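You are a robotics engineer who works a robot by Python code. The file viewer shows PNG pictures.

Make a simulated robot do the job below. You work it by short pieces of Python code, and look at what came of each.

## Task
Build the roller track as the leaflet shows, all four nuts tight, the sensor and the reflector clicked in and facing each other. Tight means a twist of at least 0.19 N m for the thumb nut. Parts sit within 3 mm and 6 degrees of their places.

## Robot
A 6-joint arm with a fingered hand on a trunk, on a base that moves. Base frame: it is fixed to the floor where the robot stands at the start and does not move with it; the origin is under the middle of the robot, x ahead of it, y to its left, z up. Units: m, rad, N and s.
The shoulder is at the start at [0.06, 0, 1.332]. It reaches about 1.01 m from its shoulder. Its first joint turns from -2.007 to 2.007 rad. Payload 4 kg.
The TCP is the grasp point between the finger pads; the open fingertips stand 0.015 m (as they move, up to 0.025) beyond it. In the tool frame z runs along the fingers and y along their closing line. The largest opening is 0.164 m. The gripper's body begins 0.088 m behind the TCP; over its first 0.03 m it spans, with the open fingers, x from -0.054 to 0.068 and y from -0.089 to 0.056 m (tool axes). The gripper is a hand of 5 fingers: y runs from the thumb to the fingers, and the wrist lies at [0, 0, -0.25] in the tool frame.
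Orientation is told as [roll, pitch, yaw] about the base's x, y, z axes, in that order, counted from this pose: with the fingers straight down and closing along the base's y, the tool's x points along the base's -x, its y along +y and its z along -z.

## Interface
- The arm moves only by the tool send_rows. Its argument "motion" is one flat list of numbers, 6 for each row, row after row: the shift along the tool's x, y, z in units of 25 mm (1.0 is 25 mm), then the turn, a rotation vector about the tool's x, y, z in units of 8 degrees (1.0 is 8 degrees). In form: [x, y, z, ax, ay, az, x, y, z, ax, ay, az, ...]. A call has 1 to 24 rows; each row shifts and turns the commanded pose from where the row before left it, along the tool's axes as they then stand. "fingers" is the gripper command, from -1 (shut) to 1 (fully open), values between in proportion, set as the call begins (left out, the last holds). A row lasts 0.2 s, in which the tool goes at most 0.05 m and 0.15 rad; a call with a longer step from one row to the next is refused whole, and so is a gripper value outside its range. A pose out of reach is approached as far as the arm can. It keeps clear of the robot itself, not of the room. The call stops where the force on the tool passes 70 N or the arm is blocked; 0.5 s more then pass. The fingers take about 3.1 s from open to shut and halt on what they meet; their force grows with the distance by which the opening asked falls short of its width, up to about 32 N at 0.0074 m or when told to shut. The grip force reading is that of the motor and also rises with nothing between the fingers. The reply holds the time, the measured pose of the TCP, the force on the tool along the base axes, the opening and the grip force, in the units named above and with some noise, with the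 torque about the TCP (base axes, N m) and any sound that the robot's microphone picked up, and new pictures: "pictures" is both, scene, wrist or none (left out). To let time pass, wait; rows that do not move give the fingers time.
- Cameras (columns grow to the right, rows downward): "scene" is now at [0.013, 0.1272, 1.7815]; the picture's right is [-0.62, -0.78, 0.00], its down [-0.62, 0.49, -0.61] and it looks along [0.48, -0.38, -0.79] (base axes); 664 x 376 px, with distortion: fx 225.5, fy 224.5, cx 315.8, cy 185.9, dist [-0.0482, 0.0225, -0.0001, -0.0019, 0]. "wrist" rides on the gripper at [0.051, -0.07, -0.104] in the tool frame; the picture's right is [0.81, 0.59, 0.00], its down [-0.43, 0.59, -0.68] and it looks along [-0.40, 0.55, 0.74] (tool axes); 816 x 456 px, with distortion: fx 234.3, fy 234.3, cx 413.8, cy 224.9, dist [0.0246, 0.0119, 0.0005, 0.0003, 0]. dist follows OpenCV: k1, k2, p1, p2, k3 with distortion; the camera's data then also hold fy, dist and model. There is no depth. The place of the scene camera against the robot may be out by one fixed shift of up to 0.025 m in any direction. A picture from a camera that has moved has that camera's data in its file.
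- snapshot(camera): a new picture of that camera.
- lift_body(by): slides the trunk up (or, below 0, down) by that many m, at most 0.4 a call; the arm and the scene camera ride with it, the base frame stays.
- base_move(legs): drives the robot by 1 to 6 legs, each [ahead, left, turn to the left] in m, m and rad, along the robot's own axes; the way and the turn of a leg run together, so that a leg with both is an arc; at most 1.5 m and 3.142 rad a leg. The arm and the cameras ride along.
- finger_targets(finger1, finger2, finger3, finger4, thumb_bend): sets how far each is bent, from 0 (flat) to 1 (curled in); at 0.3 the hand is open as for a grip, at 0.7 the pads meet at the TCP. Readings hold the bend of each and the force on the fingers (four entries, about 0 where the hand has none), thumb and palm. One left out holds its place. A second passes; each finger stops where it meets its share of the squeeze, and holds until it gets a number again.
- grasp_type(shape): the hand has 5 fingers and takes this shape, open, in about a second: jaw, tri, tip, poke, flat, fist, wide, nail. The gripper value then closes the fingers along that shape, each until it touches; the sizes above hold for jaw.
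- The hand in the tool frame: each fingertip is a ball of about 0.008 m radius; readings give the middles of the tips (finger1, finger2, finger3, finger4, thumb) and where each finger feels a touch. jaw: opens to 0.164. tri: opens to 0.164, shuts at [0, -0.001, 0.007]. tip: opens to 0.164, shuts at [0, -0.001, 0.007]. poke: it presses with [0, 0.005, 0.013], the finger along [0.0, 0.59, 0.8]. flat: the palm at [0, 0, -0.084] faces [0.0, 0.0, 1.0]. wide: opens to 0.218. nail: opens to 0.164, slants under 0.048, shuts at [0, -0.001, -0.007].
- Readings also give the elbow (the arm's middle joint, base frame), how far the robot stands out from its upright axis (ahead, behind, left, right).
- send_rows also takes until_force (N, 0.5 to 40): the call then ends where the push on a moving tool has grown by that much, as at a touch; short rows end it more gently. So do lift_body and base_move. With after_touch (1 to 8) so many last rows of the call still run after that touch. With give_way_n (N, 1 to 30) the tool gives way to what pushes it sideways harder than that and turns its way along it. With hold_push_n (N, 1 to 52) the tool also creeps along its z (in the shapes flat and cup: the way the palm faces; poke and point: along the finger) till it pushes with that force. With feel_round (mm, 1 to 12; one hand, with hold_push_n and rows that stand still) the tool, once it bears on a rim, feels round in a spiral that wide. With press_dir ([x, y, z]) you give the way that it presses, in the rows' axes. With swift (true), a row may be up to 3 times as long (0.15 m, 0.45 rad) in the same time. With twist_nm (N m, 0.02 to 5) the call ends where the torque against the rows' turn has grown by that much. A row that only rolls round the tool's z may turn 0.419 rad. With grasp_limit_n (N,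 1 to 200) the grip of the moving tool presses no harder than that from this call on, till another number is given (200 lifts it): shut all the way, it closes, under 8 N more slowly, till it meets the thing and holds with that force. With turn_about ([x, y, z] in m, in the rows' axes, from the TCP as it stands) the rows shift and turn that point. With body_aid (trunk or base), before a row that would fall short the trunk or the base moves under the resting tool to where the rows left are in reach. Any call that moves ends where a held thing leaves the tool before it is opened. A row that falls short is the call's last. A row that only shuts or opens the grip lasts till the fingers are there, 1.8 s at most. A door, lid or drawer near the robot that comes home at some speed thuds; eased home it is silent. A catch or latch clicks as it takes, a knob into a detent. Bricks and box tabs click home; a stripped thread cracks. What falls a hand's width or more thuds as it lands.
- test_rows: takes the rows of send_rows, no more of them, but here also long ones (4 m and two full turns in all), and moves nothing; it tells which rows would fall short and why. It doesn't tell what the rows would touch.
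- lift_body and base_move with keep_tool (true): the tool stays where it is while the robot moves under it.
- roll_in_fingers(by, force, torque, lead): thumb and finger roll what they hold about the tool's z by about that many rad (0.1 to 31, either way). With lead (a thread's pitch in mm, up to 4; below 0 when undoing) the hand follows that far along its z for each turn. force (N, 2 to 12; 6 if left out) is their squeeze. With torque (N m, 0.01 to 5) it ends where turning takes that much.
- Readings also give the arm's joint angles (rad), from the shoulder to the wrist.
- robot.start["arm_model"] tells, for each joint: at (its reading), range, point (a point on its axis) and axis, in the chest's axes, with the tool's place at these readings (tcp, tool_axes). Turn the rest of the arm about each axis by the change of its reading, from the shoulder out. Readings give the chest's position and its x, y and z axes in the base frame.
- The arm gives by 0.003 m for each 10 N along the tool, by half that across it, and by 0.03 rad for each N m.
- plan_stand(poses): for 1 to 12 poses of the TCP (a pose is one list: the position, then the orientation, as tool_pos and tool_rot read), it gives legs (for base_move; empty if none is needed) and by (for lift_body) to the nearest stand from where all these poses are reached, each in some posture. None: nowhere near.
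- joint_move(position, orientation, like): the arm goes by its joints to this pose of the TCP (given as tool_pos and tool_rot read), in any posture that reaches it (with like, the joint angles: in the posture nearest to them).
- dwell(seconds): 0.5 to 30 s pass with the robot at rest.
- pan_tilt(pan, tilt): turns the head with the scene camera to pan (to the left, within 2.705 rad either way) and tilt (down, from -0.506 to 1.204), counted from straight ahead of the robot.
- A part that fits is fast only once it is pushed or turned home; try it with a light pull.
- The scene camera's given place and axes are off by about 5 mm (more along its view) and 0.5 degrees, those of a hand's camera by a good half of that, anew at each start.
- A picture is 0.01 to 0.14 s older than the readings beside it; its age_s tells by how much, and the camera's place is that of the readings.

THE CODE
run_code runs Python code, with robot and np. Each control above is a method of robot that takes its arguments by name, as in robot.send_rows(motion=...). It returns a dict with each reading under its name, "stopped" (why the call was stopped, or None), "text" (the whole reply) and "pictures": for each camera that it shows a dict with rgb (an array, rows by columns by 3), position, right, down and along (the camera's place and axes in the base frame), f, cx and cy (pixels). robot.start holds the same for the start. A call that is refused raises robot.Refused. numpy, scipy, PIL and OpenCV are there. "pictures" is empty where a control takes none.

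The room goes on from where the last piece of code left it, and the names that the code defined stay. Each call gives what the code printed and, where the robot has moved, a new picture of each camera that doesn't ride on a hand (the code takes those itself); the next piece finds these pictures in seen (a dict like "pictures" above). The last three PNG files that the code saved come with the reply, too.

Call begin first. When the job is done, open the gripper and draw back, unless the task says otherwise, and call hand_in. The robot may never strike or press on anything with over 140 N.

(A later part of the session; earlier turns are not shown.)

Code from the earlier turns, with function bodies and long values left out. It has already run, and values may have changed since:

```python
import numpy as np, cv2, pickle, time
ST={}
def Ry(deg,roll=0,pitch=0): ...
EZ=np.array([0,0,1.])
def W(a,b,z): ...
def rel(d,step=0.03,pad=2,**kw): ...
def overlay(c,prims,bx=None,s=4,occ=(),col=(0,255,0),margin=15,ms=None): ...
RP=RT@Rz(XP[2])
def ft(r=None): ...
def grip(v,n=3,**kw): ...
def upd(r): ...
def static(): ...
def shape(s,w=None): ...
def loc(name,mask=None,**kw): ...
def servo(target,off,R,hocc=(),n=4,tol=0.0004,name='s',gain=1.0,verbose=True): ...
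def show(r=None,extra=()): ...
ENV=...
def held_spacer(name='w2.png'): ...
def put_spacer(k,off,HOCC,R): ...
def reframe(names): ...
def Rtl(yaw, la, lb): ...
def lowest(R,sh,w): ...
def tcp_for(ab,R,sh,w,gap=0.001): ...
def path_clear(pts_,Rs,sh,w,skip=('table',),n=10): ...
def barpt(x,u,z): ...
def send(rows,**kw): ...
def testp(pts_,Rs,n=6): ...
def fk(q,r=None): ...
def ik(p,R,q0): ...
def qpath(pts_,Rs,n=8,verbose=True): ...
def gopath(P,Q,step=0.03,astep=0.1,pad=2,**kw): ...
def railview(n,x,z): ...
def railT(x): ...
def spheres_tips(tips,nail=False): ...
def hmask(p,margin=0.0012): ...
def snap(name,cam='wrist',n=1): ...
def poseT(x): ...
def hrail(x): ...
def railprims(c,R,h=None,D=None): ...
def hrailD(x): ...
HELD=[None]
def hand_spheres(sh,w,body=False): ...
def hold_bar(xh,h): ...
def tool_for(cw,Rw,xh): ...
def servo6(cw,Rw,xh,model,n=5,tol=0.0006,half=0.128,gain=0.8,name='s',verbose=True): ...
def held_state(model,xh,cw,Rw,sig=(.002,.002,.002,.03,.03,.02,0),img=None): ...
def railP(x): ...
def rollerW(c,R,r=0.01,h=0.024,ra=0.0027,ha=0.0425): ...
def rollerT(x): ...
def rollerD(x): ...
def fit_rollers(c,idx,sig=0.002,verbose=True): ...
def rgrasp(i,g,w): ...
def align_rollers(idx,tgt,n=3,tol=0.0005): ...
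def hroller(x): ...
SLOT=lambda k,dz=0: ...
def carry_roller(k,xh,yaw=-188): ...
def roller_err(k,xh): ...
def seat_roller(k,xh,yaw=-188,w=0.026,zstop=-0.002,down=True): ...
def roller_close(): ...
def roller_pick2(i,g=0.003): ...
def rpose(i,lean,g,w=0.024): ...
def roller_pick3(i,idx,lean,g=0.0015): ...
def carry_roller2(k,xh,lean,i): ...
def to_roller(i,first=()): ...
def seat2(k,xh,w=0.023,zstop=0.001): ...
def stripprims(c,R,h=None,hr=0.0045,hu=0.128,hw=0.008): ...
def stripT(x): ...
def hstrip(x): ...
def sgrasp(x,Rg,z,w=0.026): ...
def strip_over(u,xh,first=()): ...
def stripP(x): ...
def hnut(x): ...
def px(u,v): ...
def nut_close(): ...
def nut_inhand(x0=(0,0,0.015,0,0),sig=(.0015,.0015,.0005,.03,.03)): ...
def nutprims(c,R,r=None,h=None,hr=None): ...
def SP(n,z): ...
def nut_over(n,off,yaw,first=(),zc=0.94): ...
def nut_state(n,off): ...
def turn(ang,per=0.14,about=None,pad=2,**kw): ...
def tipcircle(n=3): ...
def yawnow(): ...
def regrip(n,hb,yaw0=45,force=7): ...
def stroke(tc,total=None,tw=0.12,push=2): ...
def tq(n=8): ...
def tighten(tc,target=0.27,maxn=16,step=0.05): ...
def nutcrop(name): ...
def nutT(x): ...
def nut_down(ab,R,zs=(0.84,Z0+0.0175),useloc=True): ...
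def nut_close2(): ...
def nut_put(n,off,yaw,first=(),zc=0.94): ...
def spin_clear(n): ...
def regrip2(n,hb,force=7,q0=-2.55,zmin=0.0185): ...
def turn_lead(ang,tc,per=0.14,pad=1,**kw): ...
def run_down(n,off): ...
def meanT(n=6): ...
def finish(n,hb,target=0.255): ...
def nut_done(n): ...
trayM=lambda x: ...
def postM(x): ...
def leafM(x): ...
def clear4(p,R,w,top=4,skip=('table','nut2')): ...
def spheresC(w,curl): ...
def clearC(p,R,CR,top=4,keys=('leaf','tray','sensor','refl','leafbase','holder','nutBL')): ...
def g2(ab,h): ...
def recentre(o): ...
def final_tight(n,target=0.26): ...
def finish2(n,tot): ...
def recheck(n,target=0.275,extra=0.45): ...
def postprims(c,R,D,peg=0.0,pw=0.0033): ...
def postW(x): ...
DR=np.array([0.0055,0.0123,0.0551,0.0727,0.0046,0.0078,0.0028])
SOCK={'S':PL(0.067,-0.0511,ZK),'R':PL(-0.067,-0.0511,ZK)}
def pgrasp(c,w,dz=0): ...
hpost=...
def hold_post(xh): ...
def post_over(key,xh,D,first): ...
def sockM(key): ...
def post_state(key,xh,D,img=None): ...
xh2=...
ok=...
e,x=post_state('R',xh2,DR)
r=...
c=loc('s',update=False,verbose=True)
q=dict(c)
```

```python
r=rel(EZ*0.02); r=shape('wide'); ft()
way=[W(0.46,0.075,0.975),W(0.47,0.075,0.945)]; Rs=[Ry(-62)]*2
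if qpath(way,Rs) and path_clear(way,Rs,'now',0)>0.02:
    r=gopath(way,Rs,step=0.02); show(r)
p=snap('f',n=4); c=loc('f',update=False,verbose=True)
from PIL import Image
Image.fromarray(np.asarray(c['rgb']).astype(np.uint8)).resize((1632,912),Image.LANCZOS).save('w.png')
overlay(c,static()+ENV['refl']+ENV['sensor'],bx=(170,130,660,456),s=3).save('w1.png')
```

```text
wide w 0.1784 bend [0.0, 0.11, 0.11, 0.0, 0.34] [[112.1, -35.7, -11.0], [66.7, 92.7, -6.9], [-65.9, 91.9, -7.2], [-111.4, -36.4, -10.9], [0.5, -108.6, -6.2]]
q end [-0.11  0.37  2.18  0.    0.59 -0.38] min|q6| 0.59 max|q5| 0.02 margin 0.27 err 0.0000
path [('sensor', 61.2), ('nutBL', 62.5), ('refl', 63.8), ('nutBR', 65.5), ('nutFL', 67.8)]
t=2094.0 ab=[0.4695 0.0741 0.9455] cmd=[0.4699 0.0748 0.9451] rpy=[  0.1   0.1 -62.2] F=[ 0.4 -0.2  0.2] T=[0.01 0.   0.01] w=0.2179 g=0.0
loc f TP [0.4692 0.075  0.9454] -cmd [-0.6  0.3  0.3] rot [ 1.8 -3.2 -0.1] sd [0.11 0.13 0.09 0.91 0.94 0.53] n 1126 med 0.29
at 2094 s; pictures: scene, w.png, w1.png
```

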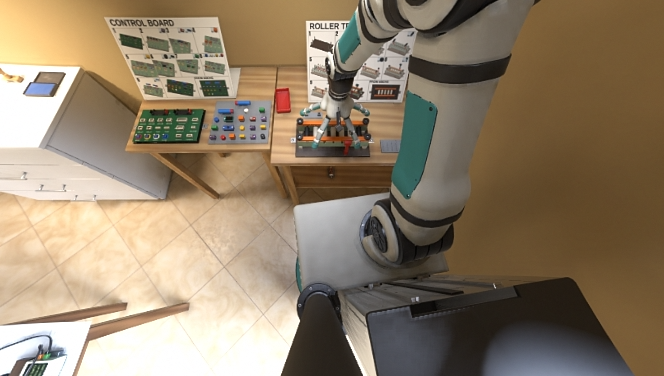

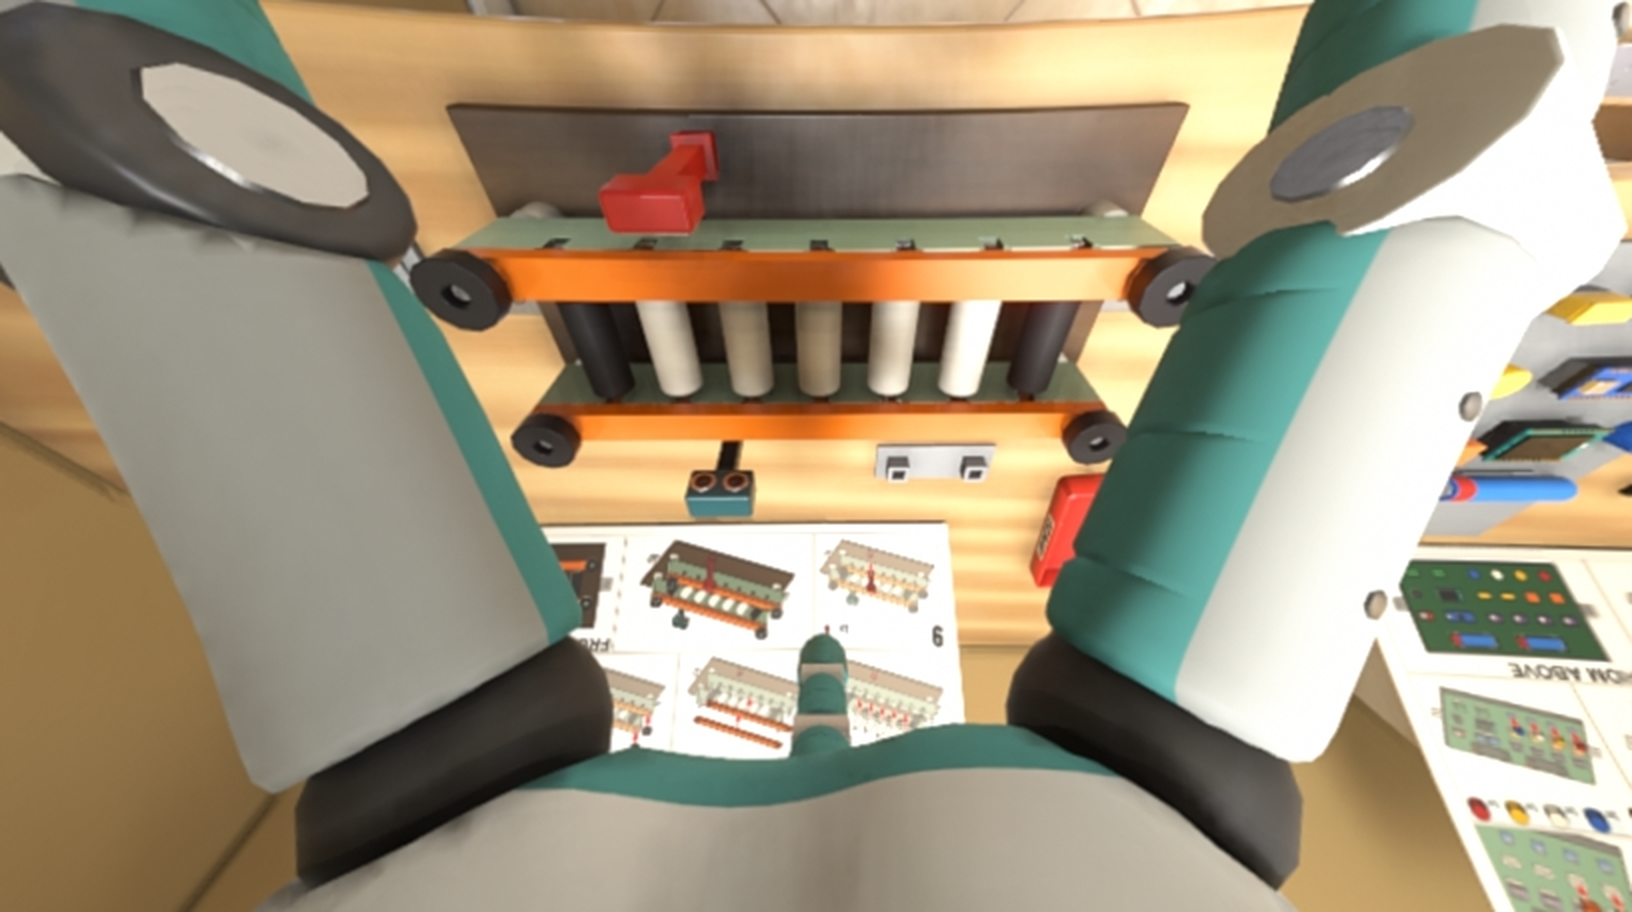

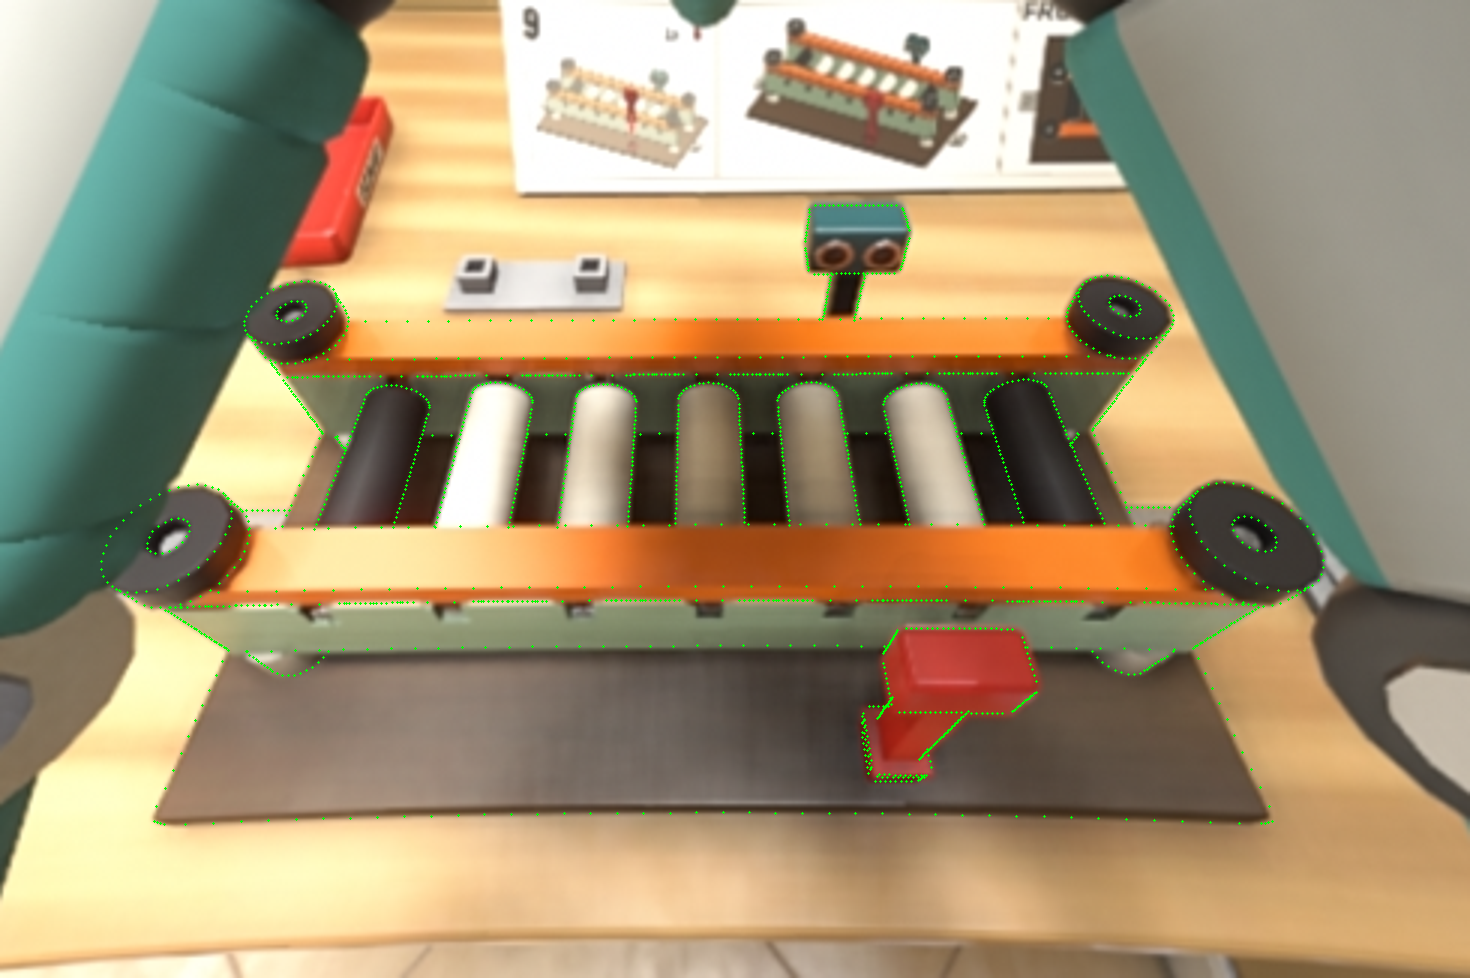

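```python
way=[W(0.50,0.06,0.98),W(0.50,0.05,0.98),W(0.50,0.04,0.98),W(0.48,0.04,0.955)]; Rs=[Ry(-100),Ry(-165),Ry(-228),Ry(-228)]
if qpath(way,Rs) and path_clear(way,Rs,'now',0)>0.02:
    r=gopath(way,Rs,step=0.02); show(r)
p=snap('f2',n=4); c=loc('f2',update=False,verbose=True)
q=dict(c); q['rgb']=np.clip((c['rgb']/230.)**0.8*255,0,255).astype(np.uint8)
overlay(q,static()+ENV['refl']+ENV['sensor'],bx=(170,130,660,456),s=3).save('w1.png')
```

```text
q end [-0.02  0.35  2.17  0.    0.62  2.44] min|q6| 0.60 max|q5| 0.00 margin 0.40 err 0.0000
path [('sensor', 64.4), ('nutBL', 68.2), ('nutBR', 69.6), ('nutFR', 72.7), ('plate', 74.8)]
t=2101.2 ab=[0.4788 0.04   0.9547] cmd=[0.479  0.0399 0.9549] rpy=[ -0.4   0.1 131.9] F=[-0.1 -0.6 -0.2] T=[ 0.03 -0.03  0.02] w=0.2179 g=0.1
loc f2 TP [0.4795 0.0407 0.9547] -cmd [ 0.5  0.9 -0.2] rot [ 0.8 -1.8 -0.7] sd [0.12 0.1  0.09 0.71 1.   0.48] n 1186 med 0.3
at 2101 s; pictures: scene, w1.png
```

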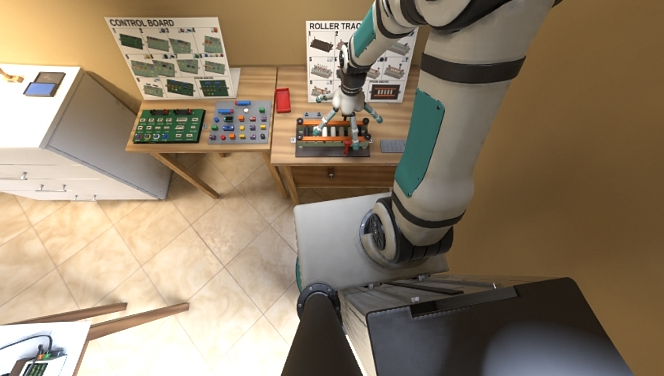

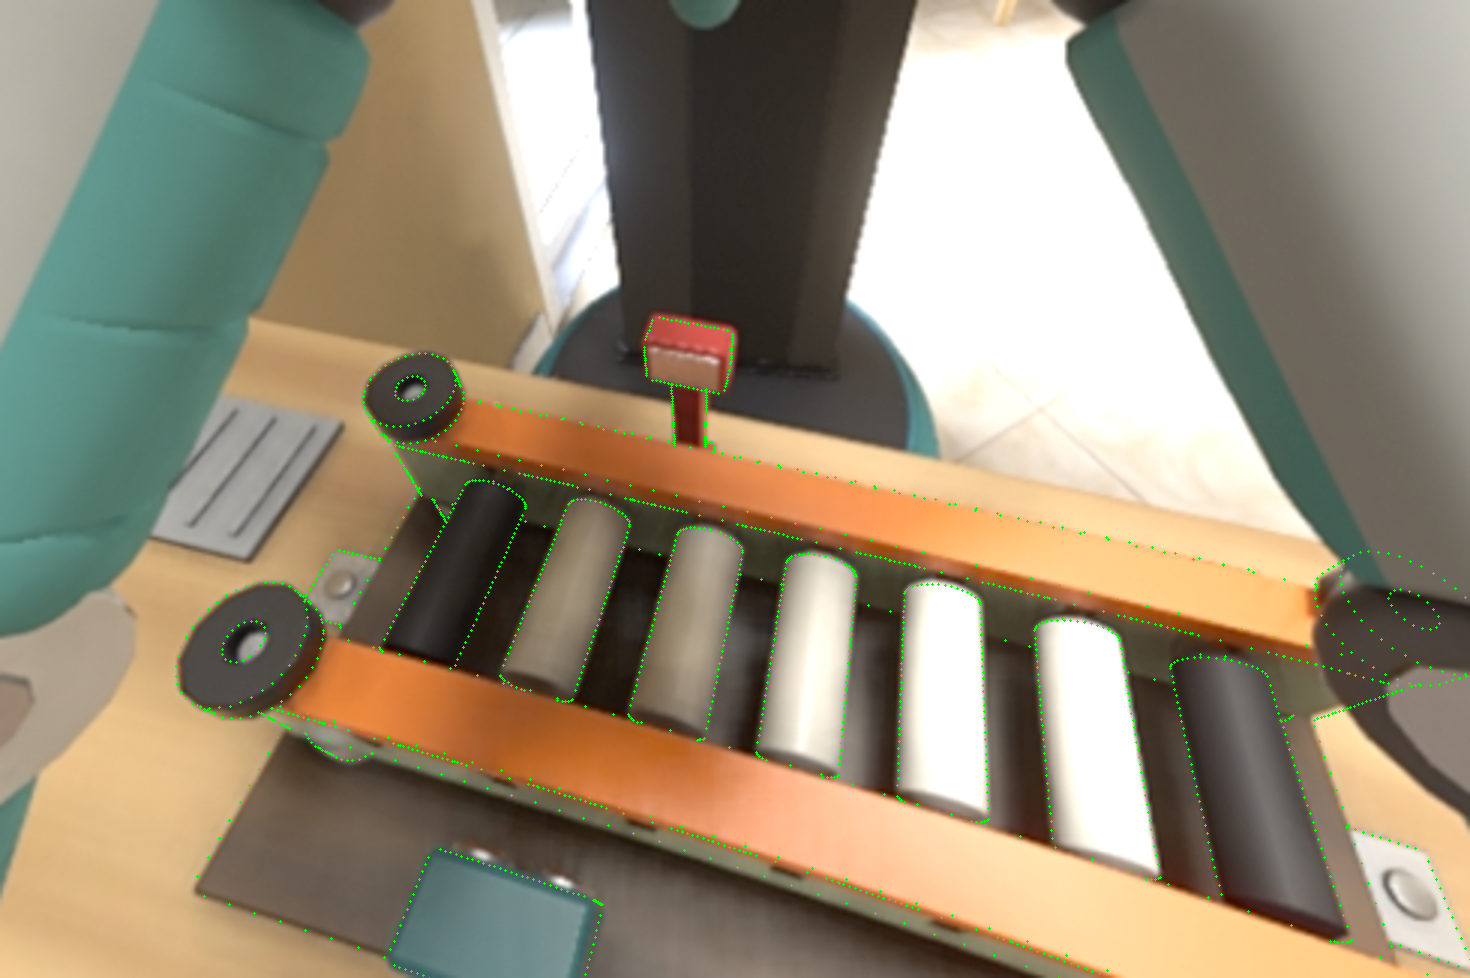

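```python
way=[W(0.48,0.04,1.03),W(0.48,0.0,1.08),W(0.46,-0.06,1.11),W(0.44,-0.14,1.12)]; Rs=[Ry(-228),Ry(-170),Ry(-115),Ry(-75)]
if qpath(way,Rs) and path_clear(way,Rs,'now',0)>0.02:
    r=gopath(way,Rs,step=0.025); show(r)
r=shape('jaw'); r=grip(1,n=4); show(r); ft()
s=robot.snapshot(camera='scene'); im=s['pictures']['scene']['rgb']
Image.fromarray(np.asarray(im).astype(np.uint8)).crop((250,10,450,180)).resize((1200,1020),Image.LANCZOS).save('w1.png')
```

```text
q end [ 0.43 -0.03  2.15  0.    1.02 -0.68] min|q6| 0.63 max|q5| 0.01 margin 0.29 err 0.0000
path [('sensor', 73.9), ('nutFR', 82.0), ('plate', 88.0), ('refl', 91.3), ('stripF', 95.6)]
t=2109.4 ab=[ 0.4396 -0.1397  1.1189] cmd=[ 0.44   -0.1402  1.1193] rpy=[  0.1  -0.3 -74.9] F=[ 0.3 -0.2 -0.1] T=[-0.02 -0.04  0.  ] w=0.2179 g=0.1
t=2111.2 ab=[ 0.4396 -0.1397  1.119 ] cmd=[ 0.44   -0.1402  1.1193] rpy=[  0.1  -0.3 -74.9] F=[-0.  -0.1 -0.4] T=[-0.01  0.02  0.  ] w=0.1638 g=0.1
jaw w 0.1638 bend [0.3, 0.3, 0.3, 0.3, 0.3] [[85.6, -27.7, 6.4], [52.8, 73.2, 7.2], [-53.3, 72.8, 7.4], [-85.0, -27.6, 6.0], [0.4, -90.1, 6.0]]
at 2111 s; pictures: scene, w1.png
```

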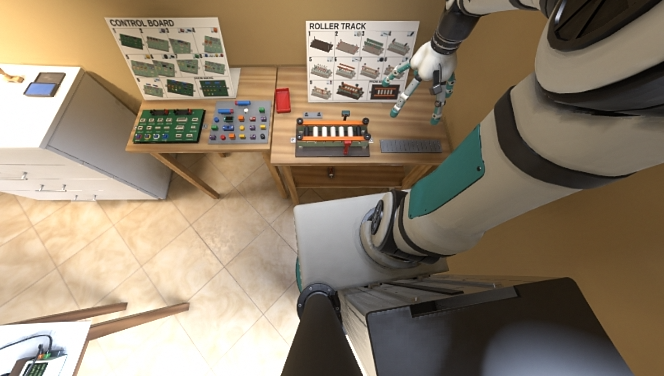

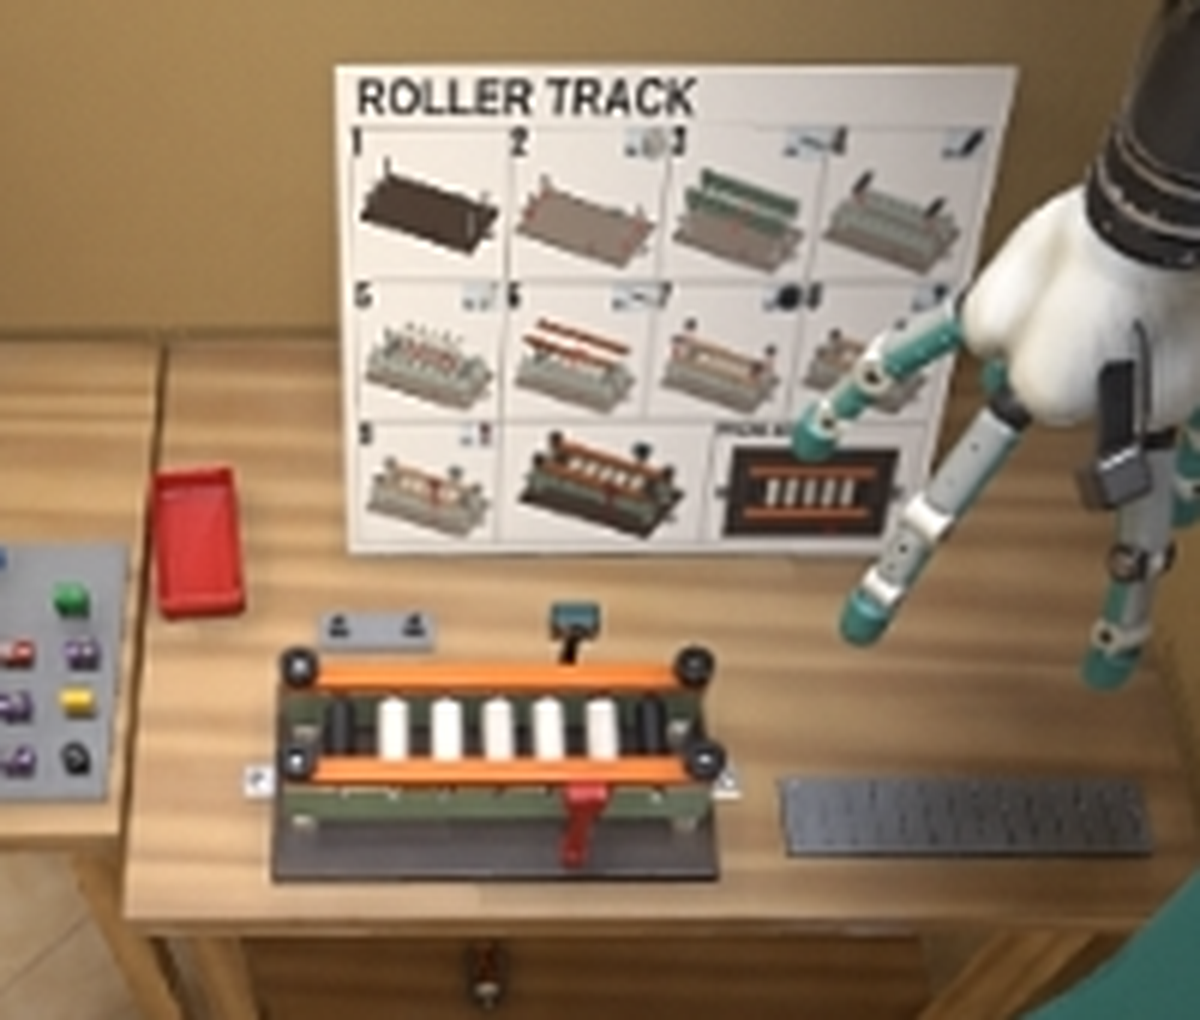

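Request:
hand_in()

```text
Handed in.
```

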